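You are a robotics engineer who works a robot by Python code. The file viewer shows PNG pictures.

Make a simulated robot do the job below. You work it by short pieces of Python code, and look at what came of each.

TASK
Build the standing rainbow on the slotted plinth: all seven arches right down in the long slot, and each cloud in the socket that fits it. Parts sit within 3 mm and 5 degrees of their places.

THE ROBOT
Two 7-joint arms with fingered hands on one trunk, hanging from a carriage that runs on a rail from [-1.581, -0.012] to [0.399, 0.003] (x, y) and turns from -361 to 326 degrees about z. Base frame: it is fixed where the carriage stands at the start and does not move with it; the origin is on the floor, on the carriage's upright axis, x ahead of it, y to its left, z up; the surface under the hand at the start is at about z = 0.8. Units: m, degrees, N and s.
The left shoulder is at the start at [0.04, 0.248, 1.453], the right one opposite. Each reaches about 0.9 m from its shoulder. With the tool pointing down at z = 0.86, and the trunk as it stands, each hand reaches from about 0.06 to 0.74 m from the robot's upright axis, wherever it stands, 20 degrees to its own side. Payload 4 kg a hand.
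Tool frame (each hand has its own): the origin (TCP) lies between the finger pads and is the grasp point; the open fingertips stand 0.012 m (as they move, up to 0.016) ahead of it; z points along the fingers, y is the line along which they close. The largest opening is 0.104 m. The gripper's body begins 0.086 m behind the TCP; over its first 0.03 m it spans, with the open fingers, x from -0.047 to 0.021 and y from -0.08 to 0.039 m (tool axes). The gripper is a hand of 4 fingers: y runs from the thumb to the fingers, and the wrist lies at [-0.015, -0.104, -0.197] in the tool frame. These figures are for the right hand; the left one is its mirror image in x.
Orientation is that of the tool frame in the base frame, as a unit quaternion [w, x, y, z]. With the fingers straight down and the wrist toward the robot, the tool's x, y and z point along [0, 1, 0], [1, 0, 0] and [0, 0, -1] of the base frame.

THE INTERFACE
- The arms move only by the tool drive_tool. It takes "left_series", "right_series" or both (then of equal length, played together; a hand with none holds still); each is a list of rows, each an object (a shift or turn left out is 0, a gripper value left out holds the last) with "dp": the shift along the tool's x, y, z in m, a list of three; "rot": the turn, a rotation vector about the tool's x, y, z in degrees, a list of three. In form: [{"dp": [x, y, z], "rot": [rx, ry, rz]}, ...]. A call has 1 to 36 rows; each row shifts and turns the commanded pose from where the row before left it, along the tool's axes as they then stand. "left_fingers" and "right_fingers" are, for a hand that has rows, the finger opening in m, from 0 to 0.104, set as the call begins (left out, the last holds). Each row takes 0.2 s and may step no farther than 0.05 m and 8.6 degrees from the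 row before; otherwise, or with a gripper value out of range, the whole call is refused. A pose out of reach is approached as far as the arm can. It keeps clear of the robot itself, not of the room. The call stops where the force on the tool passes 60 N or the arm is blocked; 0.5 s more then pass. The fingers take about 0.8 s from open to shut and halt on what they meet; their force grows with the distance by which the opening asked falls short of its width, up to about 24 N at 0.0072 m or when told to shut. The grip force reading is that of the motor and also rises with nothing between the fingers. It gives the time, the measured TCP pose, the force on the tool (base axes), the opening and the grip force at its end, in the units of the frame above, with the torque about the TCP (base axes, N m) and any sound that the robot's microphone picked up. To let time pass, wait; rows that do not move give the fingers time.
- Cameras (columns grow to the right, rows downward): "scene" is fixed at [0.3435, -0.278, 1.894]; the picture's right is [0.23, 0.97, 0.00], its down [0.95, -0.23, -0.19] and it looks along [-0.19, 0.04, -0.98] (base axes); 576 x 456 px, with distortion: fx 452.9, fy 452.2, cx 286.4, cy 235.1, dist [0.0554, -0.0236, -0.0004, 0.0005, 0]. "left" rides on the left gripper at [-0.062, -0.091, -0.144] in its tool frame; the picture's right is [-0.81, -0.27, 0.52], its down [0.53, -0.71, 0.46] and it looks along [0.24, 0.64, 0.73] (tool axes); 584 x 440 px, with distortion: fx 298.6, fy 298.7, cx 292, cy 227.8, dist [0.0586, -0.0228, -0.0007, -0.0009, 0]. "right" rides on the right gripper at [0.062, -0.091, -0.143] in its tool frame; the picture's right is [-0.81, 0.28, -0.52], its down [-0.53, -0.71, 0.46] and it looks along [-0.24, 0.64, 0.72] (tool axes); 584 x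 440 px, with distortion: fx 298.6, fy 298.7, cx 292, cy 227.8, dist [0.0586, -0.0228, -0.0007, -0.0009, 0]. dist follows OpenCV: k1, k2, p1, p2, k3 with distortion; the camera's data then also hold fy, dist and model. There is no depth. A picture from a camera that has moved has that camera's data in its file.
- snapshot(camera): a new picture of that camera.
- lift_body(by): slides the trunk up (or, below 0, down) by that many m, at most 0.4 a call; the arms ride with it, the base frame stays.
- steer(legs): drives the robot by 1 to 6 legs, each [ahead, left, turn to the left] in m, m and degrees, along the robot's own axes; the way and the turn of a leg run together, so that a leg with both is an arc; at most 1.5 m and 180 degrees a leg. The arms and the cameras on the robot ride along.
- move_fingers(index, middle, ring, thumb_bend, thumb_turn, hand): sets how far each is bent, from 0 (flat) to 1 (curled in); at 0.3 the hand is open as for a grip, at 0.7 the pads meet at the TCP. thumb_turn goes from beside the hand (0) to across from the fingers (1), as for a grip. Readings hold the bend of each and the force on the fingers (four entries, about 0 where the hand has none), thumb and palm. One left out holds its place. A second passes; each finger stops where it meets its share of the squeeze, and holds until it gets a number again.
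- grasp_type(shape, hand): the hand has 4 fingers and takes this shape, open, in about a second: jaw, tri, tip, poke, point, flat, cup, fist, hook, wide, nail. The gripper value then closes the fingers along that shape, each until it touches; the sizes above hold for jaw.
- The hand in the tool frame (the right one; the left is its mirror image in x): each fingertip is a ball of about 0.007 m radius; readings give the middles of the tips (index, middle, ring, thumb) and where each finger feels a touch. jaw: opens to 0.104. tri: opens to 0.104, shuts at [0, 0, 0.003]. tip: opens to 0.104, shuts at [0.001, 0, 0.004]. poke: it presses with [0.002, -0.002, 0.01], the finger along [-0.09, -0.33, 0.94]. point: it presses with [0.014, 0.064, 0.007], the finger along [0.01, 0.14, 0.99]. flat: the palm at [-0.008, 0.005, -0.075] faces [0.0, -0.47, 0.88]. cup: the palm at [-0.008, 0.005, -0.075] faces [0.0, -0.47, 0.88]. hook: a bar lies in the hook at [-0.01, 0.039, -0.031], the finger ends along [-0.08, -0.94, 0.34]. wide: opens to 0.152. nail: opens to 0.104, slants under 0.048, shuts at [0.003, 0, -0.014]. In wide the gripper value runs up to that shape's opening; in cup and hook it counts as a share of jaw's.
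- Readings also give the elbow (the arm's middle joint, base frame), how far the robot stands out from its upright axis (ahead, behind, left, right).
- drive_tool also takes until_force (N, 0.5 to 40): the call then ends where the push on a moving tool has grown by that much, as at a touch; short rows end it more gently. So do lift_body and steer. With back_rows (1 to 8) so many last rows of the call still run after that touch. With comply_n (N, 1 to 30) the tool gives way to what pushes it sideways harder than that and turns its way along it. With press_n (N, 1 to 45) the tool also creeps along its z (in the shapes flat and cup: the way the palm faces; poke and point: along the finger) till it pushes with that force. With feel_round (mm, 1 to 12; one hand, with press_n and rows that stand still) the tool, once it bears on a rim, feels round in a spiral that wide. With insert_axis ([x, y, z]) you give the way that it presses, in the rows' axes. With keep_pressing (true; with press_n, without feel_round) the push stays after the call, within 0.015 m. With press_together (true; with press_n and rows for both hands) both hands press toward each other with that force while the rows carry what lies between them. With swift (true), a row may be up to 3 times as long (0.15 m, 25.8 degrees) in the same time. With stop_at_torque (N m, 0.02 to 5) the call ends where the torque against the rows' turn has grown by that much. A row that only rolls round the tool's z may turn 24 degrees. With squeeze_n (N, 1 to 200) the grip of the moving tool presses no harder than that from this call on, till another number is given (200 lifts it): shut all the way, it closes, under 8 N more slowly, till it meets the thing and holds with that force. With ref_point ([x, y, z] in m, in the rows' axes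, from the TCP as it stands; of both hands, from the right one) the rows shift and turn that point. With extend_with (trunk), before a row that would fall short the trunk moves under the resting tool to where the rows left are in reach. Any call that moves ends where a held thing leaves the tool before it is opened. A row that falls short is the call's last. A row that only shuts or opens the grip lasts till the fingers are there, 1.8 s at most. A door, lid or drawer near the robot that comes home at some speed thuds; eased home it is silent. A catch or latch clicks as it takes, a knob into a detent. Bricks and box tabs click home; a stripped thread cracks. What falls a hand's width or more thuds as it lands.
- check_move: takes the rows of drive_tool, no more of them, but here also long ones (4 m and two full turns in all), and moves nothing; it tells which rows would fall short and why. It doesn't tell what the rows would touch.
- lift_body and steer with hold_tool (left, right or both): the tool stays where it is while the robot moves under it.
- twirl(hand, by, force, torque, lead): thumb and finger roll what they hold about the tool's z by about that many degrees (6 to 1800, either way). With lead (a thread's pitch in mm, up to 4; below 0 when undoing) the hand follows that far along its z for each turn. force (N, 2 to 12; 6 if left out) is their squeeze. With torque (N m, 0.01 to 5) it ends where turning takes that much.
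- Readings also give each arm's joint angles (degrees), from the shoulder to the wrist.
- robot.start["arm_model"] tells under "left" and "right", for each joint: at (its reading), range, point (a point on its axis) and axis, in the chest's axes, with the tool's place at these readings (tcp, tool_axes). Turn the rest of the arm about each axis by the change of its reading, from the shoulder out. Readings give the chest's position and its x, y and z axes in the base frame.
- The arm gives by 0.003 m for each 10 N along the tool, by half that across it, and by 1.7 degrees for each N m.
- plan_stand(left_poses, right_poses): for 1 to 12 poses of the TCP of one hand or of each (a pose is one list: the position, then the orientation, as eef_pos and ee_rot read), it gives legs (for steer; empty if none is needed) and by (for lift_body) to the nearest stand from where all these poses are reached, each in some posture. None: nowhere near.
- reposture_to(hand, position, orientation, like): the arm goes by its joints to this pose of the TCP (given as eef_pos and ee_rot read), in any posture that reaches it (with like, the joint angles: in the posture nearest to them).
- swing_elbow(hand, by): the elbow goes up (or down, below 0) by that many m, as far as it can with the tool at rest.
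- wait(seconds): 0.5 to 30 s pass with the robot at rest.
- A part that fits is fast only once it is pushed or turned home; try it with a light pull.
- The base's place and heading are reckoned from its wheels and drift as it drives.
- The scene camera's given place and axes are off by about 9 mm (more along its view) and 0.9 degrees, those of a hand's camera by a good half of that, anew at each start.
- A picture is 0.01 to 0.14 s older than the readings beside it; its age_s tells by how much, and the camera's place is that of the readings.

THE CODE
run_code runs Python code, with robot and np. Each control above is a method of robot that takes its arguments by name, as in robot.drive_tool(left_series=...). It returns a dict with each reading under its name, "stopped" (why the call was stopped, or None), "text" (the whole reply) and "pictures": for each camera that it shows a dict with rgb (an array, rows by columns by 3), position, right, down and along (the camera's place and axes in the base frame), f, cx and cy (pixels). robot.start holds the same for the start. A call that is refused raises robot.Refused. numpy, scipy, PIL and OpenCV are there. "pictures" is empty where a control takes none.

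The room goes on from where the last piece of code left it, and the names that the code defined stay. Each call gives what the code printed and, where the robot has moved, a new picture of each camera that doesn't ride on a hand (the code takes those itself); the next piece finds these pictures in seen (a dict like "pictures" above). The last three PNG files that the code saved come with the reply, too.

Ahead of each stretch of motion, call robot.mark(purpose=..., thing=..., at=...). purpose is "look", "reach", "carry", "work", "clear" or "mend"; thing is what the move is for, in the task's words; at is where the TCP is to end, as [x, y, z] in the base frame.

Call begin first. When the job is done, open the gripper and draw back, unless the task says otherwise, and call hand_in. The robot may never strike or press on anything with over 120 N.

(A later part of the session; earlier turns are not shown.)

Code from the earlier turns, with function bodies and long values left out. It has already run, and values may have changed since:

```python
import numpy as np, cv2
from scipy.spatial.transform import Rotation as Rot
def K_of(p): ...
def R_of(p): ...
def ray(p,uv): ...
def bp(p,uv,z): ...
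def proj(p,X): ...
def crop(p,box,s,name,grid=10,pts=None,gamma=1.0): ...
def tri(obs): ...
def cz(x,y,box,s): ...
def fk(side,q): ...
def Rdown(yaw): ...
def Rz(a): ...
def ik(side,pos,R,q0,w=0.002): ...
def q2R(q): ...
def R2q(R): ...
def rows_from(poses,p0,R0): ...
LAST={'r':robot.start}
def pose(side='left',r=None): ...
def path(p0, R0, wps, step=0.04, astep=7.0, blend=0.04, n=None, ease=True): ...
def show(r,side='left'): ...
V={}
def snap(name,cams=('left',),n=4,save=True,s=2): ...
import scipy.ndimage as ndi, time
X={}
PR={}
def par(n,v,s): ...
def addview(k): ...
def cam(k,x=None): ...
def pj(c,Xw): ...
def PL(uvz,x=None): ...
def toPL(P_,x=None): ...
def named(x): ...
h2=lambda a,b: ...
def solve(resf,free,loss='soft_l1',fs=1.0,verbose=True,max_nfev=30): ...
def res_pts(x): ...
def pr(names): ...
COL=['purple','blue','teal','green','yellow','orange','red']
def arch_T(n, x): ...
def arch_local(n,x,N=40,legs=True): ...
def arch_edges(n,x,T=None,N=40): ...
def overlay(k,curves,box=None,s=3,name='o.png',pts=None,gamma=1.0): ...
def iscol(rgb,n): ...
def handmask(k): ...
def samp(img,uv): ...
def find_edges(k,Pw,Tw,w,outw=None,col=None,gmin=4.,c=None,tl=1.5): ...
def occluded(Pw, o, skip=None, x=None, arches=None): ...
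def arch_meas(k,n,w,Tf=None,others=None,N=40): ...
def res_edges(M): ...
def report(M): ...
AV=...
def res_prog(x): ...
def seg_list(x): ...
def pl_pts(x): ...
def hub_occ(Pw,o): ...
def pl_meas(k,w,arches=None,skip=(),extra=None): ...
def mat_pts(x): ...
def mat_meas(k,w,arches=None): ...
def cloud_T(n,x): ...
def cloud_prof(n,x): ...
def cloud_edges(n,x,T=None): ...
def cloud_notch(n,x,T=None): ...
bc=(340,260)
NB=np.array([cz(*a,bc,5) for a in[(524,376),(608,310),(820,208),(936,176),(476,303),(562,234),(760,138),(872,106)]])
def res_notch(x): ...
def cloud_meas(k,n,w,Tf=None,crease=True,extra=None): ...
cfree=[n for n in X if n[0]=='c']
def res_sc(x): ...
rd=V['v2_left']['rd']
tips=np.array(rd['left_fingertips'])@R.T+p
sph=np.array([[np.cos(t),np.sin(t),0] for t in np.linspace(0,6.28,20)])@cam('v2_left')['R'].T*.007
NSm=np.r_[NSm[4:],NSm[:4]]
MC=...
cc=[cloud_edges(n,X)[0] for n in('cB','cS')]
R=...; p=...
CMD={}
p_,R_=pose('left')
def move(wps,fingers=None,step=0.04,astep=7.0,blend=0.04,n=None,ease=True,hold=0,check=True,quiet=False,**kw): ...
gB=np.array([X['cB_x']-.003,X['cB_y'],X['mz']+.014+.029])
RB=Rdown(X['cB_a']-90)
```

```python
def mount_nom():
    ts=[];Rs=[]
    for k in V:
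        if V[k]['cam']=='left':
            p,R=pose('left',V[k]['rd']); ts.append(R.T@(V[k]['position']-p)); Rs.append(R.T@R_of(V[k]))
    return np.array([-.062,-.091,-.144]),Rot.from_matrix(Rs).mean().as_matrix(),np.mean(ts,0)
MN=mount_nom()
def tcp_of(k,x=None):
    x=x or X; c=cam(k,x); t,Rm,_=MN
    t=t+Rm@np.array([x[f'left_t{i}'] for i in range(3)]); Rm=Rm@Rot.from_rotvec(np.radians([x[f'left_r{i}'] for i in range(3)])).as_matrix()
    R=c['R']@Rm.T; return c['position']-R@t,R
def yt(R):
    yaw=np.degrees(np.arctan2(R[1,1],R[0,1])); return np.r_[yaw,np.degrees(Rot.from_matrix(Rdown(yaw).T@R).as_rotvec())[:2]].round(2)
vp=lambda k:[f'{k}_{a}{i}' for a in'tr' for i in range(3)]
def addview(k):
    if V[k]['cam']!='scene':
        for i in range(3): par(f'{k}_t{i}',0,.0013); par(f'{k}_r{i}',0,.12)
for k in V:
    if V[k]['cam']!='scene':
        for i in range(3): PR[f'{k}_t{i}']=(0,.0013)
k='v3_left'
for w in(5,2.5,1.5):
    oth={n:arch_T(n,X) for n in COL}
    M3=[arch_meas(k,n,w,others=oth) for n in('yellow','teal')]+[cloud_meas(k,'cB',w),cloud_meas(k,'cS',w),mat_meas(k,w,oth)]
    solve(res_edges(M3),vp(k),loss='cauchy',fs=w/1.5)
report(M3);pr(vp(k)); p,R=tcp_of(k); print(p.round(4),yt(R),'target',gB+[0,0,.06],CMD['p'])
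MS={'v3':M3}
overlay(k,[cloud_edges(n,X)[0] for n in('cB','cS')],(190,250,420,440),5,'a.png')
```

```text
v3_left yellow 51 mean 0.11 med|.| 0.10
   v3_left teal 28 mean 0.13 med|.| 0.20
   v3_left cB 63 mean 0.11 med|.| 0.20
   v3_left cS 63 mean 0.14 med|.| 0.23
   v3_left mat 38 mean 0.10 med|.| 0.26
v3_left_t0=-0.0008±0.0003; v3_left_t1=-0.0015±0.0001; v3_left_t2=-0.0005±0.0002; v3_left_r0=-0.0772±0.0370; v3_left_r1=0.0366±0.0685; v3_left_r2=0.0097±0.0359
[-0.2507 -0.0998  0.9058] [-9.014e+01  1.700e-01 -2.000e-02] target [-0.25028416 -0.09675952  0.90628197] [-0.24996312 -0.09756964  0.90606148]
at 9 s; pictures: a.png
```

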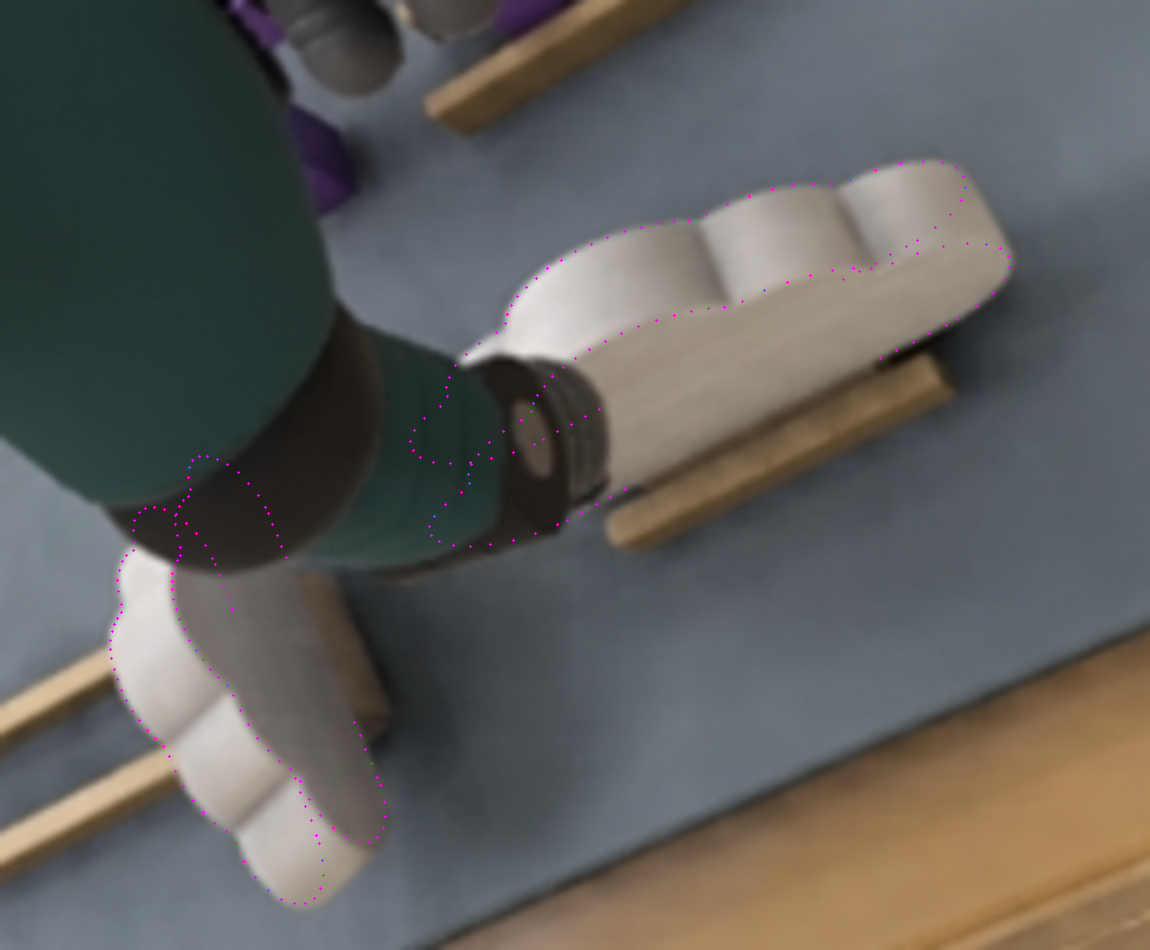

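```python
np.set_printoptions(suppress=True,precision=4,linewidth=200)
CMD['p'],CMD['R']=tcp_of('v3_left')
r=move([(gB+[0,0,.035],RB),(gB,RB)],step=.025,blend=.02)
snap('v4',save=False); addview('v4_left')
def grip(w,sq=None,n=1):
    a=dict(left_series=[{'dp':[0,0,0]}]*n,left_fingers=w)
    if sq: a['squeeze_n']=sq
    r=robot.drive_tool(**a); LAST['r']=r; show(r); print('   tips',r['left_fingertips'],[l for l in r['text'].split('\n') if not l.startswith(('left_','right_','time','trunk','robot x','stands','chest','right joints','left joints'))]); return r
r=grip(0.0,12)
print(r['text'])
snap('v5'); addview('v5_left')
```

```text
t 10.4 stop None pos [-0.2479 -0.0948  0.8473] yaw -90.46 tilt [-0.23  0.  ] F [0.0, -0.3, -0.2] M [0.0, -0.03, -0.03] w 0.0458 g 0.0
   q [-5.0, -2.0, -91.9, 78.3, -42.3, -84.6, 98.6] elbow [0.1085, -0.0147, 1.1326] ff [0.0, 0.0, 0.1, 0.0, 0.0, 0.0] chest [-0.0982, -0.0014, 1.454]
   rows 5 err mm [2.4 2.  1. ] ["left joints allow a turn about the tool's z of: [130.0, -10.0]"]
t 12.3 stop None pos [-0.2486 -0.0946  0.8482] yaw -90.46 tilt [-0.34  0.  ] F [0.1, -2.2, 1.4] M [0.0, -0.05, -0.03] w 0.0081 g 11.6
   q [-5.0, -2.0, -91.9, 78.4, -42.3, -84.6, 98.5] elbow [0.1085, -0.0147, 1.1326] ff [5.5, 0.5, 4.0, 0.0, 8.0, 0.0] chest [-0.0982, -0.0016, 1.454]
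   tips [[-0.0061, 0.0071, 0.0039], [0.0114, 0.0081, 0.0025], [0.028, 0.0065, 0.002], [0.0, -0.0182, 0.0027]] []
time_s: 12.3
left_eef_pos: [-0.2486, -0.0946, 0.8482]
left_ee_rot: [0.003, 1.0, -0.004, 0.0]
left_force: [0.1, -2.2, 1.4]
left_mean force: [0.08, -0.27, 0.26]
left_moment: [0.0, -0.05, -0.03]
left_gripper_width: 0.0081
left_grasp_force: 11.6
left_shape: jaw
left_bend: [0.69, 0.7, 0.7, 0.63, 1.0]
left_finger forces: [5.5, 0.5, 4.0, 0.0, 8.0, 0.0]
left_fingertips: [[-0.0061, 0.0071, 0.0039], [0.0114, 0.0081, 0.0025], [0.028, 0.0065, 0.002], [0.0, -0.0182, 0.0027]]
left_touch: [[-0.0067, 0.0014, 0.0052], [0.0118, 0.0015, 0.0038], [0.0276, 0.0013, 0.0031], [0.0006, -0.0127, 0.0022]]
left_joint angles: [-5.0, -2.0, -91.9, 78.4, -42.3, -84.6, 98.5]
left_elbow: [0.1085, -0.0147, 1.1326]
right_eef_pos: [-0.4861, -0.2036, 1.0103]
right_ee_rot: [0.0, 1.0, -0.011, 0.001]
right_force: [0.5, -0.3, -0.5]
right_mean force: [0.04, 0.05, 0.12]
right_moment: [-0.01, -0.02, 0.03]
right_gripper_width: 0.1036
right_grasp_force: 0.0
right_shape: jaw
right_bend: [0.3, 0.3, 0.3, 0.3, 0.97]
right_finger forces: [0.0, 0.0, 0.0, 0.0, 0.0, 0.0]
right_fingertips: [[0.0054, 0.0578, 0.0028], [-0.0111, 0.0587, 0.0041], [-0.0277, 0.0586, -0.0005], [-0.0003, -0.0591, 0.0021]]
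right_joint angles: [-55.8, -1.1, 32.4, 138.7, -138.2, 53.6, 152.8]
right_elbow: [-0.3508, 0.219, 1.2515]
left joints allow a turn about the tool's z of: [130.0, -10.0]
trunk travel left (down, up): [-0.576, 0.187]
robot x, y, heading: [-0.0968, 0.0024, -91.2]
stands out: [0.287, 0.29, 0.307, 0.453]
chest position: [-0.0982, -0.0016, 1.454]
chest axes: [[-0.0223, -0.9998, 0.0003], [0.9998, -0.0223, 0.0], [0.0, 0.0003, 1.0]]
at 12 s; pictures: scene, v5_left.png
```

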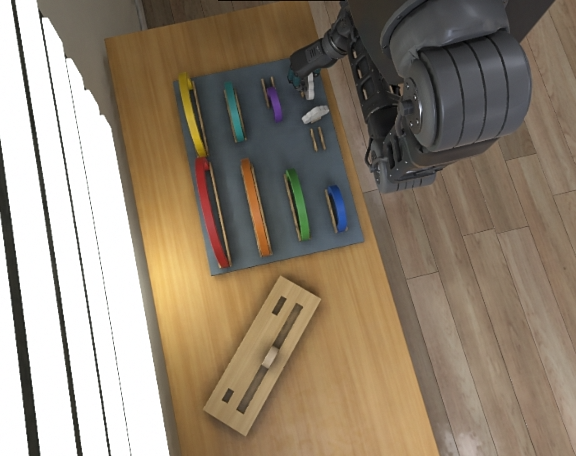

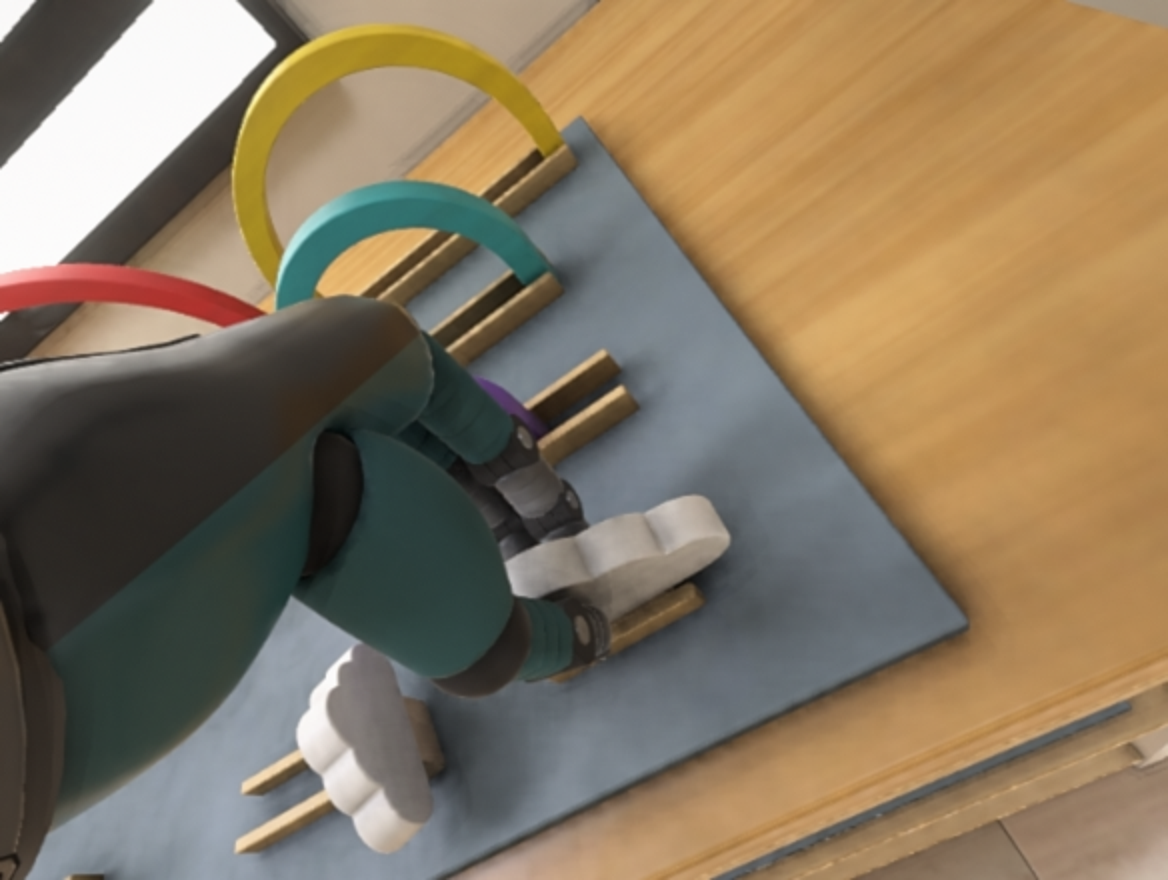

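```python
def set_mask(k,poly):
    m=np.zeros(V[k]['rgb'].shape[:2],np.uint8); cv2.fillPoly(m,[np.array(poly,np.int32)],1); V[k]['_hm']=m
SHUT=[(0,178),(175,142),(215,158),(272,212),(297,250),(296,264),(258,280),(260,296),(290,294),(309,308),(308,332),(240,352),(215,345),(145,310),(20,440),(0,440)]
set_mask('v5_left',SHUT)
for k in('v4_left','v5_left'):
    for w in(5,2.5,1.5):
        oth={n:arch_T(n,X) for n in COL}
        M=[arch_meas(k,n,w,others=oth) for n in('yellow','teal','red')]+[cloud_meas(k,'cS',w),mat_meas(k,w,oth)]+([cloud_meas(k,'cB',w)] if k=='v4_left' else [])
        solve(res_edges(M),vp(k),loss='cauchy',fs=w/1.5)
    report(M); p,R=tcp_of(k); print(k,p,yt(R)); MS[k]=M
# pose of a held thing in the tool frame
def held_T(k,h,x):
    p,R=tcp_of(k,x); Rl=Rot.from_rotvec(np.radians([x[h+'_rx'],x[h+'_ry'],x[h+'_rz']])).as_matrix()@np.diag([1,-1,-1.])
    # h_x,h_y,h_z: origin of the thing in the tool frame
    return p+R@np.array([x[h+'_x'],x[h+'_y'],x[h+'_z']]),R@Rl
def new_held(h,o,r=(0,0,0),sp=.004,sa=5):
    for a,v in zip('xyz',o): par(f'{h}_{a}',v,sp)
    for a,v in zip('xyz',r): par(f'{h}_r{a}',v,sa)
hp=lambda h:[f'{h}_{a}' for a in('x','y','z','rx','ry','rz')]
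def res_tips(h,tips,th,x,use=(0,2),sig=.0006,rad=.0056):
    Rl=Rot.from_rotvec(np.radians([x[h+'_rx'],x[h+'_ry'],x[h+'_rz']])).as_matrix(); o=np.array([x[h+'_x'],x[h+'_y'],x[h+'_z']])
    d=(np.array(tips)-o)@Rl[:,1]
    return np.array([(d[i]+d[3])/2 for i in use])/sig
k='v5_left'; new_held('hB',(.002,0,.044),(0,0,0))
X['hB_rx']=-8;X['hB_y']=.001
for w in(6,4,2.5,1.5):
    M=[cloud_meas(k,'cB',w,Tf=lambda x:held_T(k,'hB',x))]
    solve(res_edges(M),hp('hB'),loss='cauchy',fs=w/1.5)
report(M);pr(hp('hB')); print(res_tips('hB',V[k]['rd']['left_fingertips'],X['cth'],X,sig=.001))
T=held_T(k,'hB',X); print(T[0],Rot.from_matrix(T[1]).as_euler('xyz',degrees=True))
overlay(k,[cloud_edges('cB',X,T)[0]],(210,220,390,360),6,'a.png')
```

```text
v4_left yellow 48 mean 0.30 med|.| 0.25
   v4_left teal 30 mean 0.09 med|.| 0.11
   v4_left red 18 mean -0.06 med|.| 0.33
   v4_left cS 80 mean 0.22 med|.| 0.31
   v4_left mat 38 mean -0.04 med|.| 0.41
   v4_left cB 44 mean 0.02 med|.| 0.17
v4_left [-0.249  -0.0952  0.8466] [-90.41  -0.14  -0.11]
   v5_left yellow 47 mean 0.25 med|.| 0.21
   v5_left teal 30 mean 0.12 med|.| 0.11
   v5_left red 18 mean -0.05 med|.| 0.33
   v5_left cS 88 mean 0.25 med|.| 0.41
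   v5_left mat 38 mean 0.02 med|.| 0.33
v5_left [-0.2491 -0.0958  0.8471] [-90.44  -0.19  -0.06]
   v5_left cB 40 mean -0.05 med|.| 0.17
hB_x=0.0008±0.0010; hB_y=0.0032±0.0009; hB_z=0.0429±0.0018; hB_rx=-11.0012±0.3969; hB_ry=-2.0009±1.6885; hB_rz=0.6999±0.7983
[-0.9645 -1.2275]
[-0.2483 -0.0991  0.8042] [-11.211    1.9827  -1.3322]
at 12 s; pictures: a.png
```

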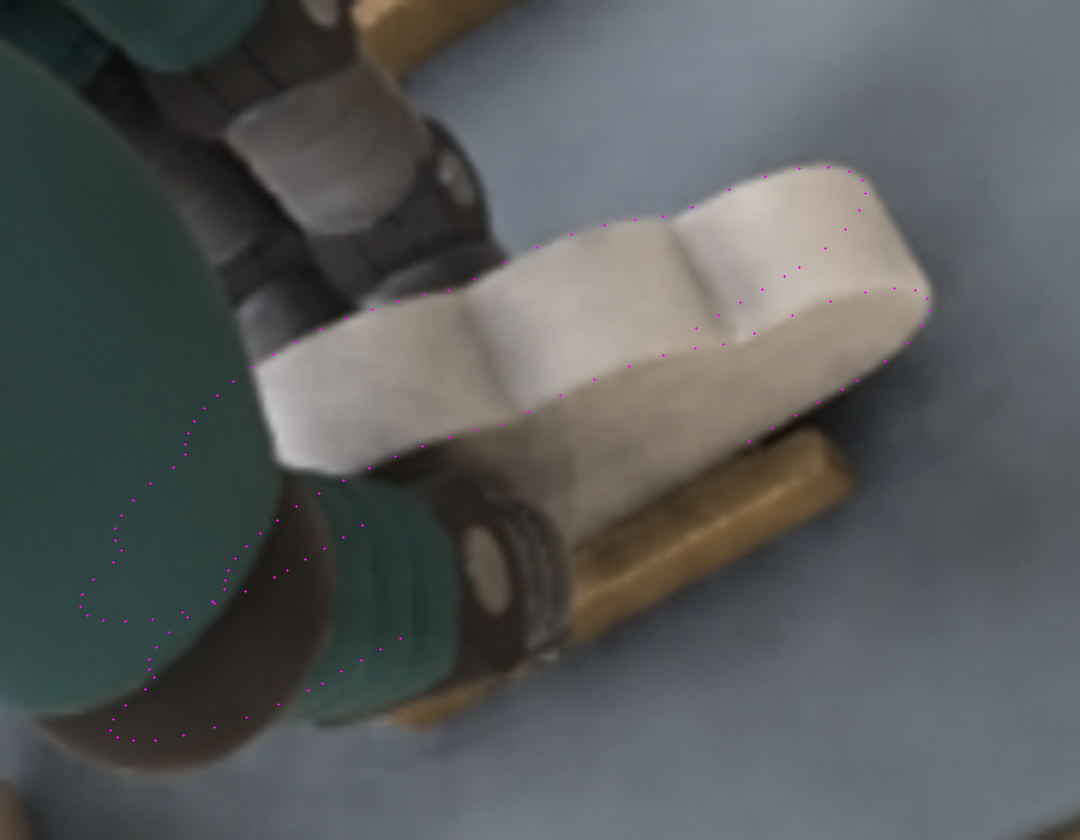

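```python
def tool_for(h,o_des,R_des):
    Rl=Rot.from_rotvec(np.radians([X[h+'_rx'],X[h+'_ry'],X[h+'_rz']])).as_matrix()@np.diag([1,-1,-1.])
    R=R_des@Rl.T; return o_des-R@np.array([X[h+'_x'],X[h+'_y'],X[h+'_z']]),R
CMD['p'],CMD['R']=tcp_of('v5_left')
X['hB_ry']=0;X['hB_x']=.002;X['hB_rz']=0
sockL=lambda z:PL([(X['Lu0']+X['Lu1'])/2,(X['Lv0']+X['Lv1'])/2,z])[0]
sockS=lambda z:PL([(X['Su0']+X['Su1'])/2,(X['Sv0']+X['Sv1'])/2,z])[0]
pt,Rt=tool_for('hB',sockL(.02),Rz(X['pa'])); print(pt,yt(Rt))
robot.mark(purpose='carry',thing='big cloud',at=(pt-[0,0,.034]).tolist())
p0,R0=CMD['p'],CMD['R']
r=move([(p0+[0,0,.03],R0)],step=.015,ease=False,n=2,quiet=True) if False else None
r=move([(p0+[0,0,.06],R0),(np.r_[p0[:2]+[.06,-.01],.99],R0),(np.r_[pt[:2]+[-.05,.02],.99],Rt),(pt+[0,0,.04],Rt),(pt,Rt)],step=.042,blend=.04)
snap('v6',('left','scene')); addview('v6_left')
```

```text
[ 0.2853 -0.2893  0.8931] [-132.92   11.      0.  ]
t 16.8 stop None pos [ 0.2839 -0.2892  0.8901] yaw -133.12 tilt [11.01  0.09] F [-0.2, -1.6, -0.5] M [-0.05, 0.01, 0.0] w 0.0042 g 12.0
   q [14.8, 82.0, -73.7, 108.0, 52.0, -14.2, 1.1] elbow [0.4636, -0.0829, 1.3852] ff [8.7, 1.2, 3.2, 0.1, 12.9, 0.0] chest [-0.0971, -0.0003, 1.455]
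   rows 20 err mm [-1.4  0.1 -3. ] ["left joints allow a turn about the tool's z of: [0.0, 0.0]"]
at 17 s; pictures: scene, v6_left.png, v6_scene.png
```

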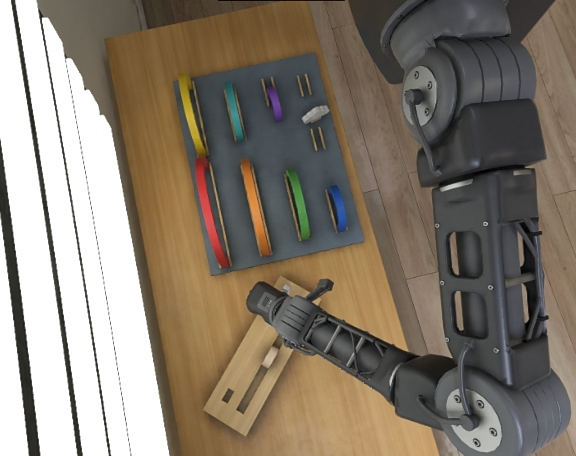

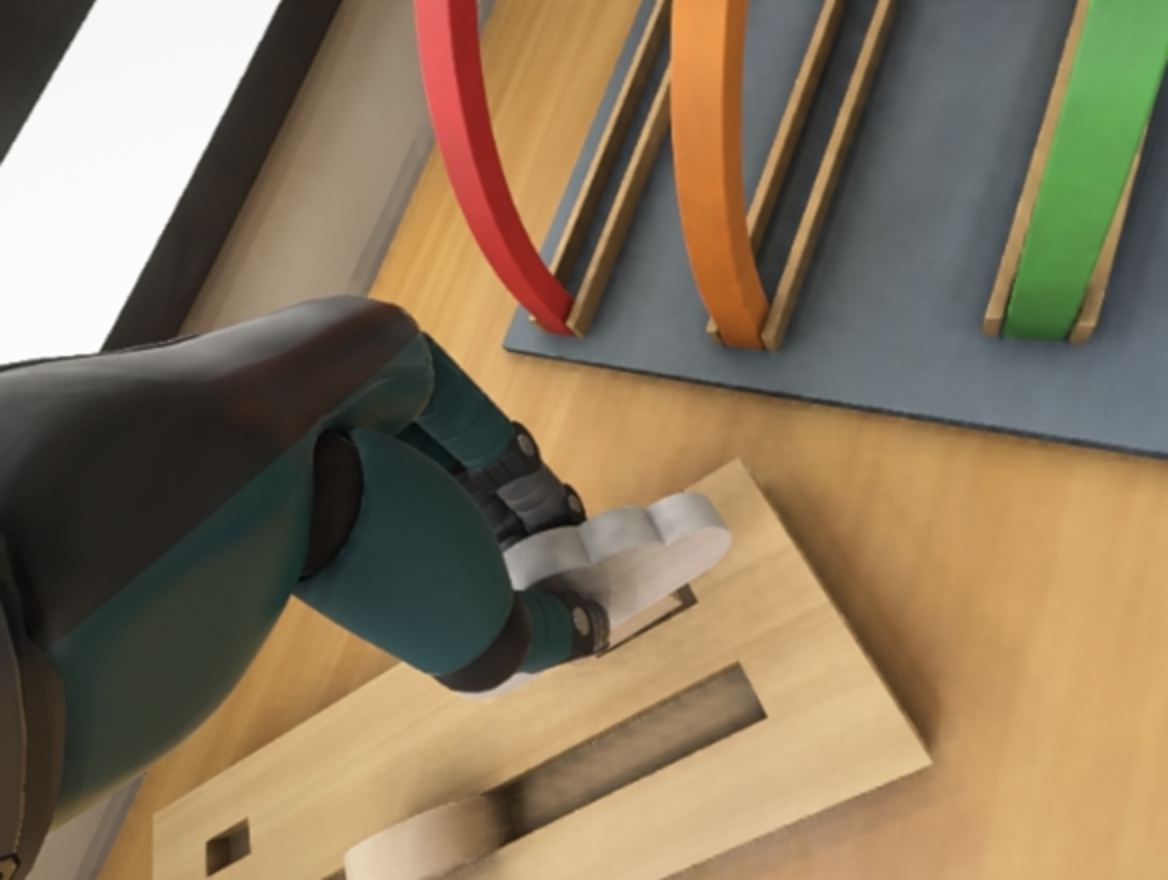

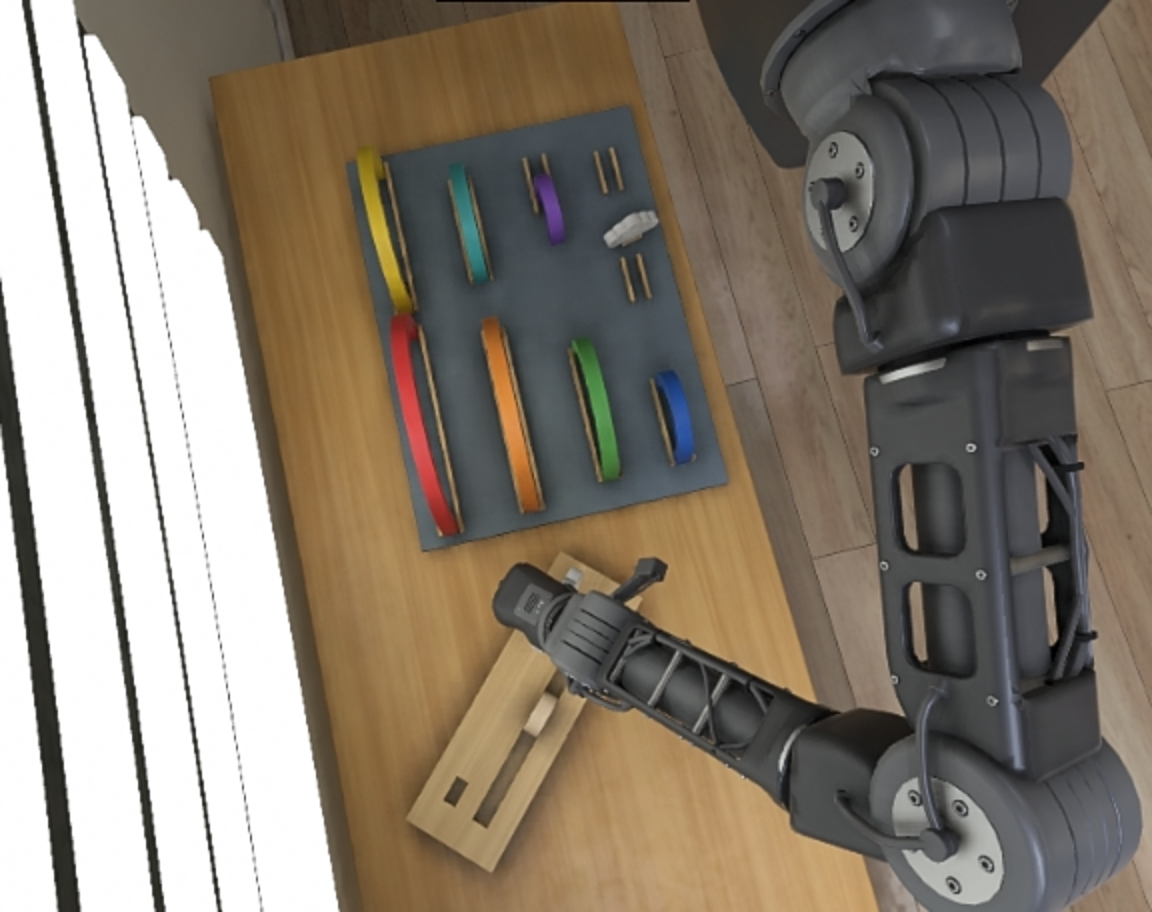

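```python
k='v6_left'; set_mask(k,SHUT)
def notcloud(p,m,tag,loc): 
    poly=np.array([(245,270),(350,238),(372,255),(372,285),(343,296),(340,312),(300,335),(225,356),(210,340)],np.float32)
    return np.array([cv2.pointPolygonTest(poly,(float(a),float(b)),False)<0 for a,b in m])
for w in(7,3,1.5):
    oth={n:arch_T(n,X) for n in COL}
    M=[arch_meas(k,n,w,others=oth) for n in('green','orange','red')]+[pl_meas(k,w,extra=notcloud),mat_meas(k,w,oth)]
    solve(res_edges(M),vp(k),loss='cauchy',fs=w/1.5)
report(M); p,R=tcp_of(k); print(p,yt(R)); pr(vp(k))
t0=time.time()
def gather(w=2):
    oth={n:arch_T(n,X) for n in COL}
    A=dict(AV); A.update({'v3_left':['yellow','teal'],'v4_left':['yellow','teal','red'],'v6_left':['green','orange','red']}); A['v6_scene']=A.pop('v2_scene')
    M=[arch_meas(k,n,w,others=oth) for k in A for n in A[k]]
    M+=[pl_meas(k,w) for k in('v2_scene','v0_right','v1_left','v1_right')]+[pl_meas('v6_left',w,extra=notcloud)]
    M+=[mat_meas(k,w,oth) for k in('v6_scene','v1_left','v1_right','v2_left','v2_right','v3_left','v4_left','v6_left')]
    M+=[cloud_meas(k,n,w) for k in('v2_left','v3_left','v4_left') for n in('cB','cS')]+[cloud_meas('v6_scene','cS',w,crease=False)]
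    return M
MG=gather()
allfree=[n for n in X if n not in('hubR','hubz','hubw','sd','cB_s') and not n.startswith(('hB','v5_','v0_left'))]
re=res_edges(MG); solve(lambda x:np.r_[re(x),res_prog(x)*3,res_pts(x)*.5],allfree,loss='cauchy',fs=1.0,max_nfev=7)
print(time.time()-t0); pr([n for n in allfree if n[0]!='v' or len(n)<3]); report(MG)
for kk in('v2_left','v3_left','v4_left','v6_left'): p,R=tcp_of(kk); print(kk,p,yt(R),V[kk]['rd']['left_eef_pos']); pr(vp(kk))
crop(V[k],(270,235,390,345),9,'a.png')
```

```text
v6_left green 19 mean -0.79 med|.| 0.53
   v6_left orange 14 mean 0.07 med|.| 1.03
   v6_left red 24 mean 0.15 med|.| 0.18
   v6_left plinth 112 mean 0.02 med|.| 0.11
   v6_left mat 27 mean 0.35 med|.| 0.28
[ 0.2852 -0.2898  0.891 ] [-133.08   11.11    0.08]
v6_left_t0=0.0020±0.0002; v6_left_t1=-0.0008±0.0002; v6_left_t2=0.0005±0.0002; v6_left_r0=0.0190±0.0654; v6_left_r1=-0.0945±0.0441; v6_left_r2=0.1149±0.0182
53.261069536209106
scene_t0=-0.0007±0.0029; scene_r0=0.1964±0.1377; scene_t1=-0.0034±0.0031; scene_r1=-0.1165±0.1324; scene_t2=0.0061±0.0032; scene_r2=-0.0641±0.1343; left_t0=0.0078±0.0018; left_r0=0.2146±0.0960; left_t1=0.0003±0.0019; left_r1=-0.1996±0.0955; left_t2=-0.0010±0.0023; left_r2=-0.3303±0.1070; right_t0=-0.0033±0.0021; right_r0=0.4910±0.1214; right_t1=-0.0020±0.0019; right_r1=-0.1613±0.1142; right_t2=-0.0061±0.0024; right_r2=-0.1191±0.1350; odo_x=-0.0003±0.0027; odo_y=-0.0014±0.0023; odo_a=-0.0237±0.0984; px=0.3953±0.0019; py=-0.3306±0.0017; pa=-43.0299±0.1389; pz=0.8305±0.0029; tz=0.8005±0.0032; u0=-0.1701±0.0005; u1=0.1700±0.0005; v0=-0.0370±0.0001; v1=0.0731±0.0002; sl=0.1340±0.0004; sw=0.0095±0.0000; Lu0=-0.1305±0.0004; Lu1=-0.0856±0.0003; Lv0=0.0326±0.0001; Lv1=0.0474±0.0002; Su0=0.1037±0.0004; Su1=0.1325±0.0005; Sv0=0.0326±0.0002; Sv1=0.0475±0.0002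; mx0=-0.3355±0.0017; mx1=0.1846±0.0018; my0=-0.4283±0.0015; my1=-0.0477±0.0015; ma=-0.4213±0.1374; mz=0.8041±0.0029; tx0=-0.4992±0.0237; ty0=-0.5766±0.0206; ty1=-0.0150±0.0500; ta=-0.2840±2.3453; purple_x=-0.2056±0.0015; purple_y=-0.1831±0.0016; purple_a=2.8681±0.4086; purple_tilt=1.0096±0.7130; purple_Ro=0.0386±0.0002; purple_Ri=0.0245±0.0002; blue_x=0.0938±0.0017; blue_y=-0.0984±0.0015; blue_a=-0.1767±0.1928; blue_tilt=0.1255±0.2657; blue_Ro=0.0542±0.0002; blue_Ri=0.0401±0.0002; teal_x=-0.2081±0.0014; teal_y=-0.2872±0.0015; teal_a=-0.5599±0.2403; teal_tilt=-0.1519±0.3180; teal_Ro=0.0698±0.0002; teal_Ri=0.0558±0.0002; green_x=0.0637±0.0016; green_y=-0.1886±0.0015; green_a=-0.3157±0.1838; green_tilt=-0.0705±0.1959; green_Ro=0.0855±0.0002; green_Ri=0.0714±0.0002; yellow_x=-0.2189±0.0014; yellow_y=-0.3877±0.0015; yellow_a=-0.5320±0.1942; yellow_tilt=-0.2415±0.2644; yellow_Ro=0.1011±0.0003; yellow_Ri=0.0870±0.0003; orange_x=0.0476±0.0015; orange_y=-0.2891±0.0014; orange_a=-0.2197±0.1838; orange_tilt=0.0233±0.2121; orange_Ro=0.1168±0.0003; orange_Ri=0.1027±0.0003; red_x=0.0368±0.0015; red_y=-0.3887±0.0015; red_a=-0.3716±0.1914; red_tilt=0.3325±0.2329; red_Ro=0.1324±0.0004; red_Ri=0.1183±0.0004; th=0.0175±0.0001; leg=0.0285±0.0004; cB_x=-0.2469±0.0015; cB_y=-0.0956±0.0015; cB_a=-0.4485±0.1637; cB_tilt=0.1248±0.2157; cS_x=-0.1548±0.0015; cS_y=-0.0894±0.0015; cS_a=104.6660±0.2071; cS_tilt=0.3005±0.2314; cS_s=0.7152±0.0029; cth=0.0135±0.0001; cht=0.0133±0.0005; c_r0=0.0193±0.0004; c_z0=0.0319±0.0007; c_a1=0.0189±0.0008; c_r1=0.0163±0.0012; c_z1=0.0250±0.0011; c_a2=0.0350±0.0003; c_r2=0.0147±0.0002; cB_tl=0.0430±0.0030; cS_tl=0.0270±0.0030; ctt=0.0130±0.0020
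   v2_left purple 78 mean -0.13 med|.| 0.10
   v2_left teal 64 mean -0.09 med|.| 0.10
   v2_left yellow 63 mean 0.00 med|.| 0.20
   v2_left green 38 mean 0.06 med|.| 0.08
   v2_right teal 27 mean 0.00 med|.| 0.09
   v2_right yellow 48 mean -0.01 med|.| 0.08
   v1_left blue 75 mean -0.03 med|.| 0.15
   v1_left green 29 mean -0.02 med|.| 0.13
   v1_right orange 15 mean -0.11 med|.| 0.11
   v1_right red 14 mean -0.08 med|.| 0.19
   v3_left yellow 52 mean 0.04 med|.| 0.12
   v3_left teal 28 mean 0.03 med|.| 0.11
   v4_left yellow 49 mean 0.22 med|.| 0.25
   v4_left teal 33 mean 0.12 med|.| 0.14
   v4_left red 18 mean -0.07 med|.| 0.19
   v6_left green 22 mean -0.54 med|.| 0.46
   v6_left orange 17 mean -0.12 med|.| 0.15
   v6_left red 24 mean 0.09 med|.| 0.15
   v6_scene purple 78 mean -0.04 med|.| 0.16
   v6_scene blue 76 mean 0.09 med|.| 0.19
   v6_scene teal 73 mean 0.19 med|.| 0.23
   v6_scene green 76 mean -0.08 med|.| 0.08
   v6_scene yellow 51 mean 0.13 med|.| 0.13
   v6_scene orange 45 mean 0.03 med|.| 0.27
   v6_scene red 68 mean 0.27 med|.| 0.34
   v2_scene plinth 236 mean -0.01 med|.| 0.05
   v0_right plinth 205 mean -0.00 med|.| 0.06
   v1_left plinth 156 mean -0.06 med|.| 0.06
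   v1_right plinth 192 mean 0.00 med|.| 0.06
   v6_left plinth 112 mean -0.00 med|.| 0.07
   v6_scene mat 94 mean -0.39 med|.| 0.33
   v1_left mat 23 mean -0.02 med|.| 0.12
   v1_right mat 15 mean 0.13 med|.| 0.21
   v2_left mat 43 mean 0.06 med|.| 0.14
   v2_right mat 27 mean 0.05 med|.| 0.09
   v3_left mat 38 mean 0.23 med|.| 0.21
   v4_left mat 38 mean -0.15 med|.| 0.27
   v6_left mat 27 mean 0.13 med|.| 0.13
   v2_left cB 104 mean 0.01 med|.| 0.10
   v2_left cS 104 mean -0.13 med|.| 0.11
   v3_left cB 64 mean 0.09 med|.| 0.10
   v3_left cS 65 mean 0.03 med|.| 0.12
   v4_left cB 44 mean -0.04 med|.| 0.13
   v4_left cS 82 mean 0.01 med|.| 0.18
   v6_scene cS 64 mean 0.00 med|.| 0.07
v2_left [-0.1504 -0.117   0.9997] [-91.31   0.02   0.06] [-0.1495, -0.1162, 0.9996]
v2_left_t0=0.0009±0.0007; v2_left_t1=-0.0001±0.0007; v2_left_t2=-0.0009±0.0007; v2_left_r0=-0.0153±0.0672; v2_left_r1=-0.0546±0.0681; v2_left_r2=-0.0167±0.0588
v3_left [-0.2503 -0.0993  0.9059] [-90.18   0.2   -0.03] [-0.249, -0.1, 0.9054]
v3_left_t0=-0.0003±0.0008; v3_left_t1=-0.0010±0.0007; v3_left_t2=-0.0003±0.0007; v3_left_r0=-0.0489±0.0633; v3_left_r1=0.0442±0.0773; v3_left_r2=-0.0262±0.0607
v4_left [-0.2488 -0.0946  0.8468] [-90.46  -0.1   -0.01] [-0.2479, -0.0948, 0.8473]
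v4_left_t0=-0.0005±0.0008; v4_left_t1=0.0003±0.0007; v4_left_t2=0.0002±0.0007; v4_left_r0=0.0378±0.0676; v4_left_r1=0.0238±0.0839; v4_left_r2=0.0371±0.0615
v6_left [ 0.2834 -0.2894  0.8907] [-133.14   11.02    0.09] [0.2839, -0.2892, 0.8901]
v6_left_t0=0.0005±0.0012; v6_left_t1=-0.0001±0.0012; v6_left_t2=0.0002±0.0007; v6_left_r0=-0.0528±0.0913; v6_left_r1=-0.0369±0.0822; v6_left_r2=0.0478±0.0676
at 17 s; pictures: a.png
```

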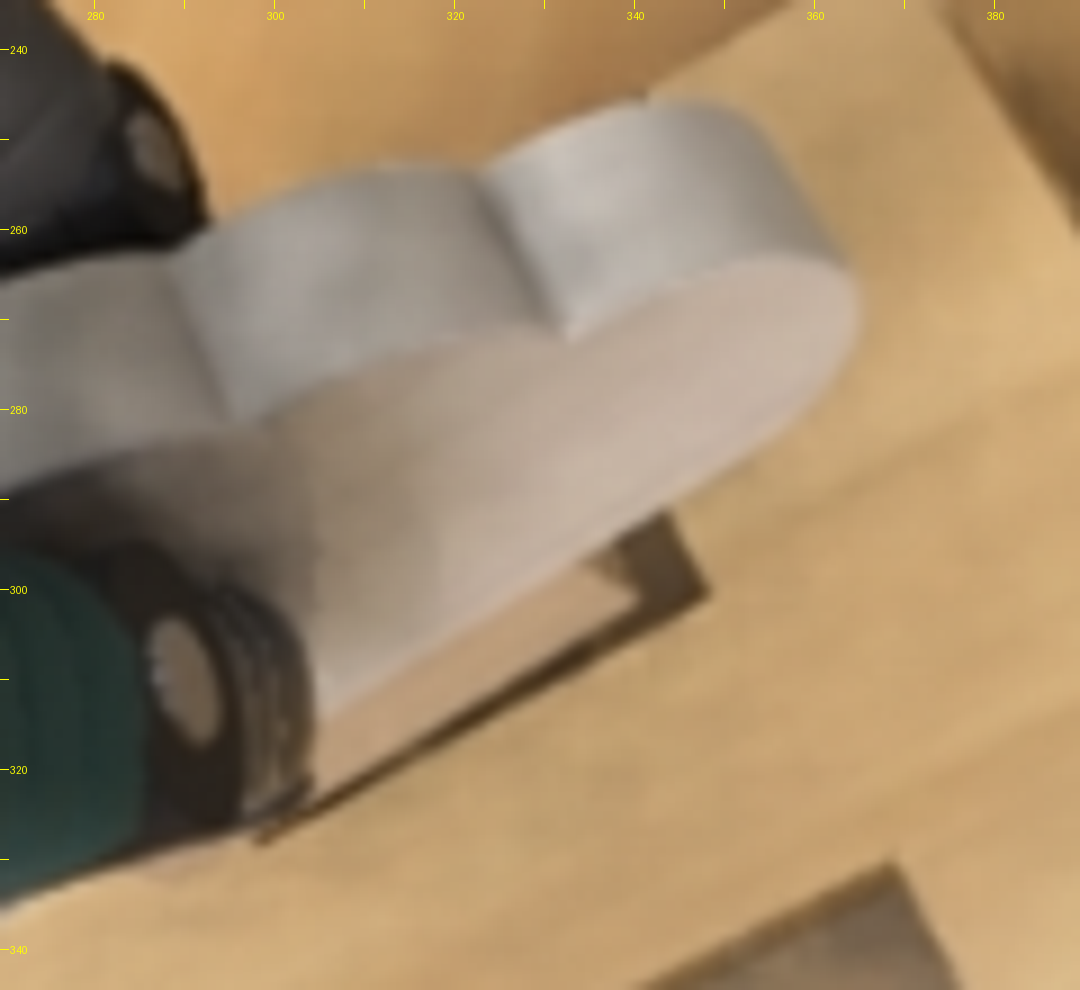

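```python
def tenon_pts(n,x,T):
    o,R=T; l=x[n+'_tl']/2; y=x['ctt']/2; f=np.linspace(-l+.002,l-.002,16); g=np.linspace(.003,.010,3)
    p=np.r_[np.c_[f,0*f+y,0*f],np.c_[0*g-l,0*g+y,g]]; t=np.r_[np.tile([1.,0,0],(16,1)),np.tile([0,0,1.],(3,1))]
    return p@R.T+o,t@R.T
def tenon_meas(k,n,w,Tf):
    p,t=tenon_pts(n,X,Tf(X)); ok,m,nn=find_edges(k,p,t,w,tl=.7,gmin=3); idx=np.where(ok)[0]
    return dict(k=k,f=lambda x:tenon_pts(n,x,Tf(x))[0][idx],m=m[idx],n=nn[idx],tag='tenon',sig=.6)
k='v6_left'; set_mask(k,[(0,178),(175,142),(215,158),(272,212),(297,250),(294,262),(262,268),(256,292),(290,292),(307,306),(307,328),(236,345),(215,345),(145,310),(20,440),(0,440)])
new_held('hB',(.002,.003,.043),(-11,0,0),sp=.003,sa=3); Tf=lambda x:held_T(k,'hB',x)
X['ctt']=.0135;PR['ctt']=(.0135,.0004); X['cB_tl']=.0436;PR['cB_tl']=(.0436,.0004)
for w in(4,2.5,1.5,1.2):
    M=[cloud_meas(k,'cB',w,Tf=Tf)]+([tenon_meas(k,'cB',w,Tf)] if w<2 else [])
    re=res_edges(M); solve(lambda x:np.r_[re(x),res_tips('hB',V[k]['rd']['left_fingertips'],0,x,sig=.0012)],hp('hB')+['ctt','cB_tl'],loss='cauchy',fs=w/1.2)
report(M);pr(hp('hB')+['ctt','cB_tl']); print(V[k]['rd']['left_fingertips'],res_tips('hB',V[k]['rd']['left_fingertips'],X['cth'],X,sig=.001))
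T=Tf(X); print('tenon rel socket mm',(toPL(T[0])-toPL(sockL(0)))*1e3,Rot.from_matrix(Rz(-X['pa'])@T[1]).as_euler('xyz',degrees=True))
overlay(k,[cloud_edges('cB',X,T)[0],tenon_pts('cB',X,T)[0]],(210,230,380,360),6,'a.png',pts=pj(cam(k),pl_pts(X)[0]))
```

```text
v6_left cB 51 mean 0.06 med|.| 0.21
   v6_left tenon 13 mean -0.12 med|.| 0.16
hB_x=0.0022±0.0004; hB_y=-0.0021±0.0003; hB_z=0.0435±0.0007; hB_rx=-3.9310±0.2263; hB_ry=0.6454±0.5838; hB_rz=-3.1200±0.2785; ctt=0.0131±0.0003; cB_tl=0.0436±0.0004
[[-0.0067, 0.0072, 0.0049], [0.0112, 0.0072, 0.0038], [0.0279, 0.0054, 0.0013], [-0.0011, -0.0168, 0.0037]] [-0.2792 -0.1177]
tenon rel socket mm [ 0.4207 -4.1464 17.9492] [ 7.0495 -1.2123  2.8513]
at 17 s; pictures: a.png
```

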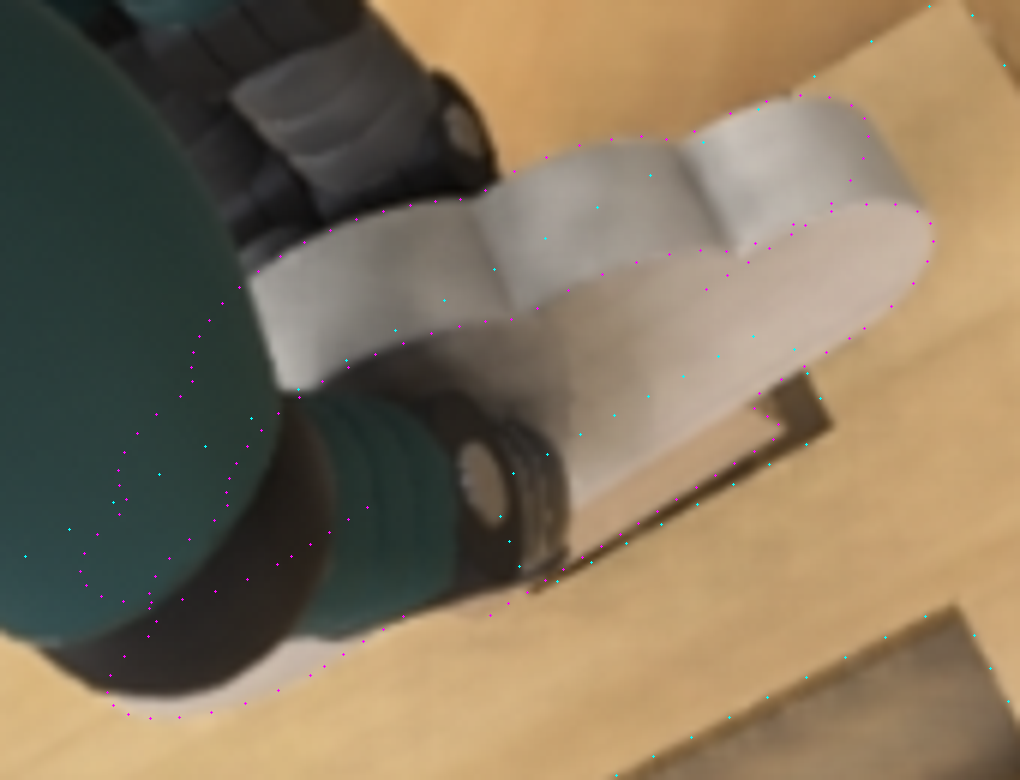

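```python
CMD['p'],CMD['R']=tcp_of('v6_left')
pt,Rt=tool_for('hB',sockL(.004),Rz(X['pa'])); print(pt,yt(Rt))
r=move([(pt,Rt)],step=.008,astep=3)
snap('v7',save=False); k='v7_left'; addview(k); V[k]['_hm']=V['v6_left']['_hm']
def loc_view(k,arches=(),extra=None,occ=None,ws=(6,3,1.5),mat=True,plinth=True):
    for w in ws:
        oth={n:arch_T(n,X) for n in COL if n in REST}; oth.update(occ() if occ else {})
        M=[arch_meas(k,n,w,others=oth) for n in arches]+([pl_meas(k,w,arches=oth,extra=extra)] if plinth else [])+([mat_meas(k,w,oth)] if mat else [])
        for e in M:
            if e['tag']!='plinth' and plinth: e['sig']*=3
        solve(res_edges(M),vp(k),loss='cauchy',fs=w/1.5)
    report(M); p,R=tcp_of(k); print('tcp',p,yt(R),'read',V[k]['rd']['left_eef_pos']); MS[k]=M; return M
REST=set(COL)
def fit_cloud(k,n,h,sock,ws=(4,2.5,1.5,1.2),box=(210,230,380,360)):
    Tf=lambda x:held_T(k,h,x)
    for w in ws:
        M=[cloud_meas(k,n,w,Tf=Tf)]+([tenon_meas(k,n,w,Tf)] if w<2 else [])
        re=res_edges(M); solve(lambda x:np.r_[re(x),res_tips(h,V[k]['rd']['left_fingertips'],0,x,sig=.0012)],hp(h),loss='cauchy',fs=w/1.2)
    report(M);pr(hp(h)); T=Tf(X)
    print('tenon rel socket mm',(toPL(T[0])-toPL(sock(0)))*1e3,Rot.from_matrix(Rz(-X['pa'])@T[1]).as_euler('xyz',degrees=True))
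    overlay(k,[cloud_edges(n,X,T)[0],tenon_pts(n,X,T)[0]],box,6,'a.png',pts=pj(cam(k),pl_pts(X)[0]))
loc_view(k,('orange','red'),notcloud)
fit_cloud(k,'cB','hB',sockL)
```

```text
[ 0.2842 -0.2884  0.8778] [-136.18    3.91   -0.75]
t 18.4 stop None pos [ 0.286  -0.288   0.8798] yaw -135.98 tilt [ 3.92 -1.04] F [0.6, -1.0, -0.7] M [0.0, 0.01, 0.01] w 0.0045 g 12.8
   q [14.4, 81.7, -76.6, 103.3, 114.7, -4.3, -64.4] elbow [0.4655, -0.0801, 1.3817] ff [9.3, 0.9, 3.5, 0.0, 13.6, 0.1] chest [-0.0973, -0.0003, 1.4533]
   rows 5 err mm [1.8 0.4 2. ] ["left joints allow a turn about the tool's z of: [180.0, 0.0]"]
   v7_left orange 18 mean -0.06 med|.| 0.19
   v7_left red 28 mean 0.01 med|.| 0.19
   v7_left plinth 92 mean 0.01 med|.| 0.06
   v7_left mat 28 mean 0.15 med|.| 0.11
tcp [ 0.2856 -0.287   0.8797] [-135.94    3.93   -1.13] read [0.286, -0.288, 0.8798]
   v7_left cB 47 mean 0.05 med|.| 0.36
   v7_left tenon 12 mean -0.10 med|.| 0.05
hB_x=0.0007±0.0004; hB_y=-0.0002±0.0004; hB_z=0.0462±0.0009; hB_rx=-4.2163±0.2026; hB_ry=-2.1406±0.6509; hB_rz=-2.0284±0.3314
tenon rel socket mm [-1.9413 -0.3642  3.0712] [-0.2078  3.2015 -0.7326]
at 18 s; pictures: scene, a.png
```

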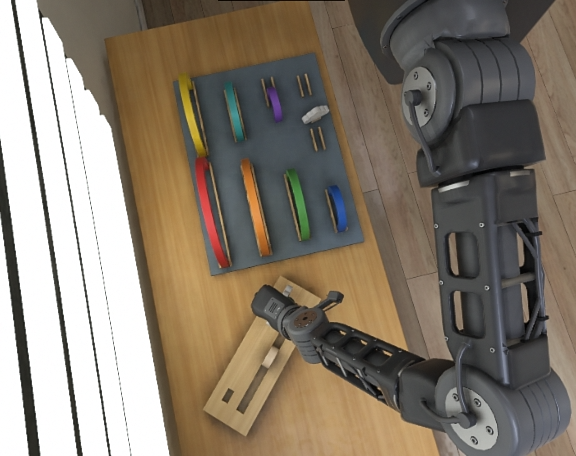

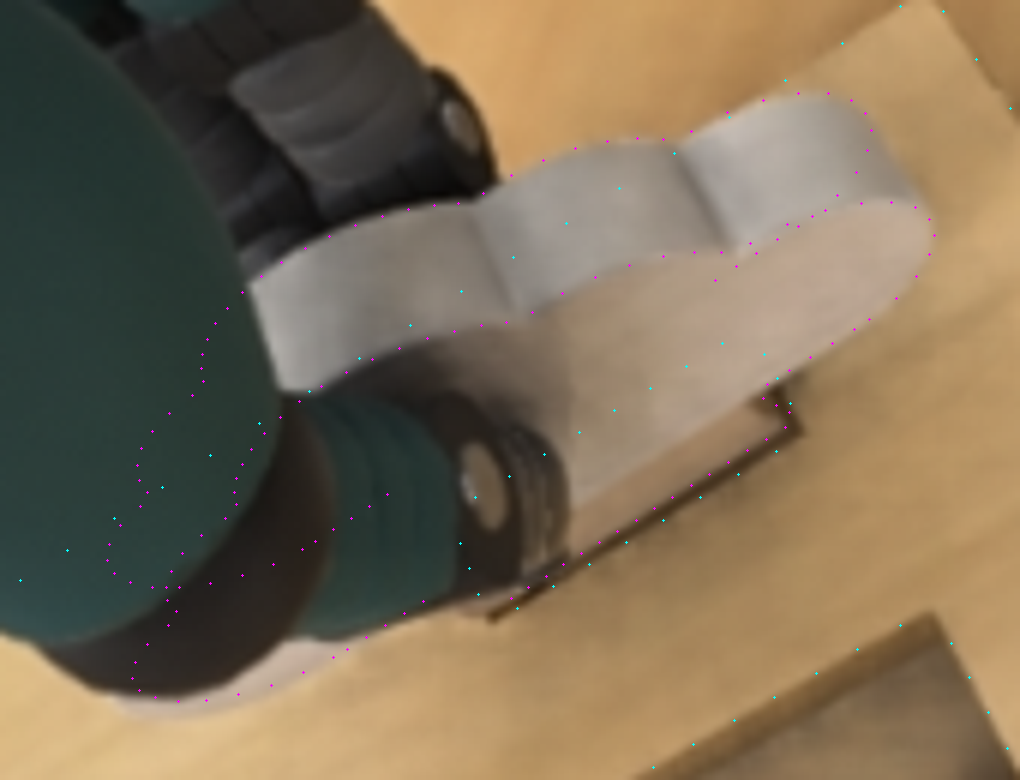

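```python
def auto_mask(k,poly,dil=1,thr=95):
    m=np.zeros(V[k]['rgb'].shape[:2],np.uint8); cv2.fillPoly(m,[np.array(poly,np.int32)],1)
    m=cv2.dilate(m,np.ones((9,9),np.uint8)); a=V[k]['f32']
    dark=(a[...,0]<thr)&(m>0); dark=cv2.morphologyEx(dark.astype(np.uint8),cv2.MORPH_CLOSE,np.ones((7,7),np.uint8))
    V[k]['_hm']=cv2.dilate(dark,np.ones((2*dil+1,2*dil+1),np.uint8))
for k in('v6_left','v7_left'):
    auto_mask(k,SHUT); V[k]['_hm'][282:327,256:306]=1
    new_held('hB',(.002,-.002,.0435),(-4,.5,-3),sp=.002,sa=2)
    fit_cloud(k,'cB','hB',sockL,ws=(2.5,1.5,1.2))
```

```text
v6_left cB 45 mean 0.03 med|.| 0.17
   v6_left tenon 14 mean -0.05 med|.| 0.15
hB_x=0.0023±0.0004; hB_y=-0.0021±0.0003; hB_z=0.0437±0.0007; hB_rx=-3.9369±0.2472; hB_ry=0.8501±0.6307; hB_rz=-3.2452±0.2954
tenon rel socket mm [ 0.5304 -4.0971 17.6988] [ 7.0366 -1.4338  2.9431]
   v7_left cB 43 mean 0.05 med|.| 0.27
   v7_left tenon 11 mean -0.12 med|.| 0.19
hB_x=0.0025±0.0004; hB_y=-0.0017±0.0003; hB_z=0.0435±0.0007; hB_rx=-4.6010±0.2574; hB_ry=1.0459±0.6540; hB_rz=-3.5660±0.2990
tenon rel socket mm [-0.0965 -1.5865  5.8133] [-0.6382 -0.0198  0.7033]
at 18 s; pictures: a.png
```

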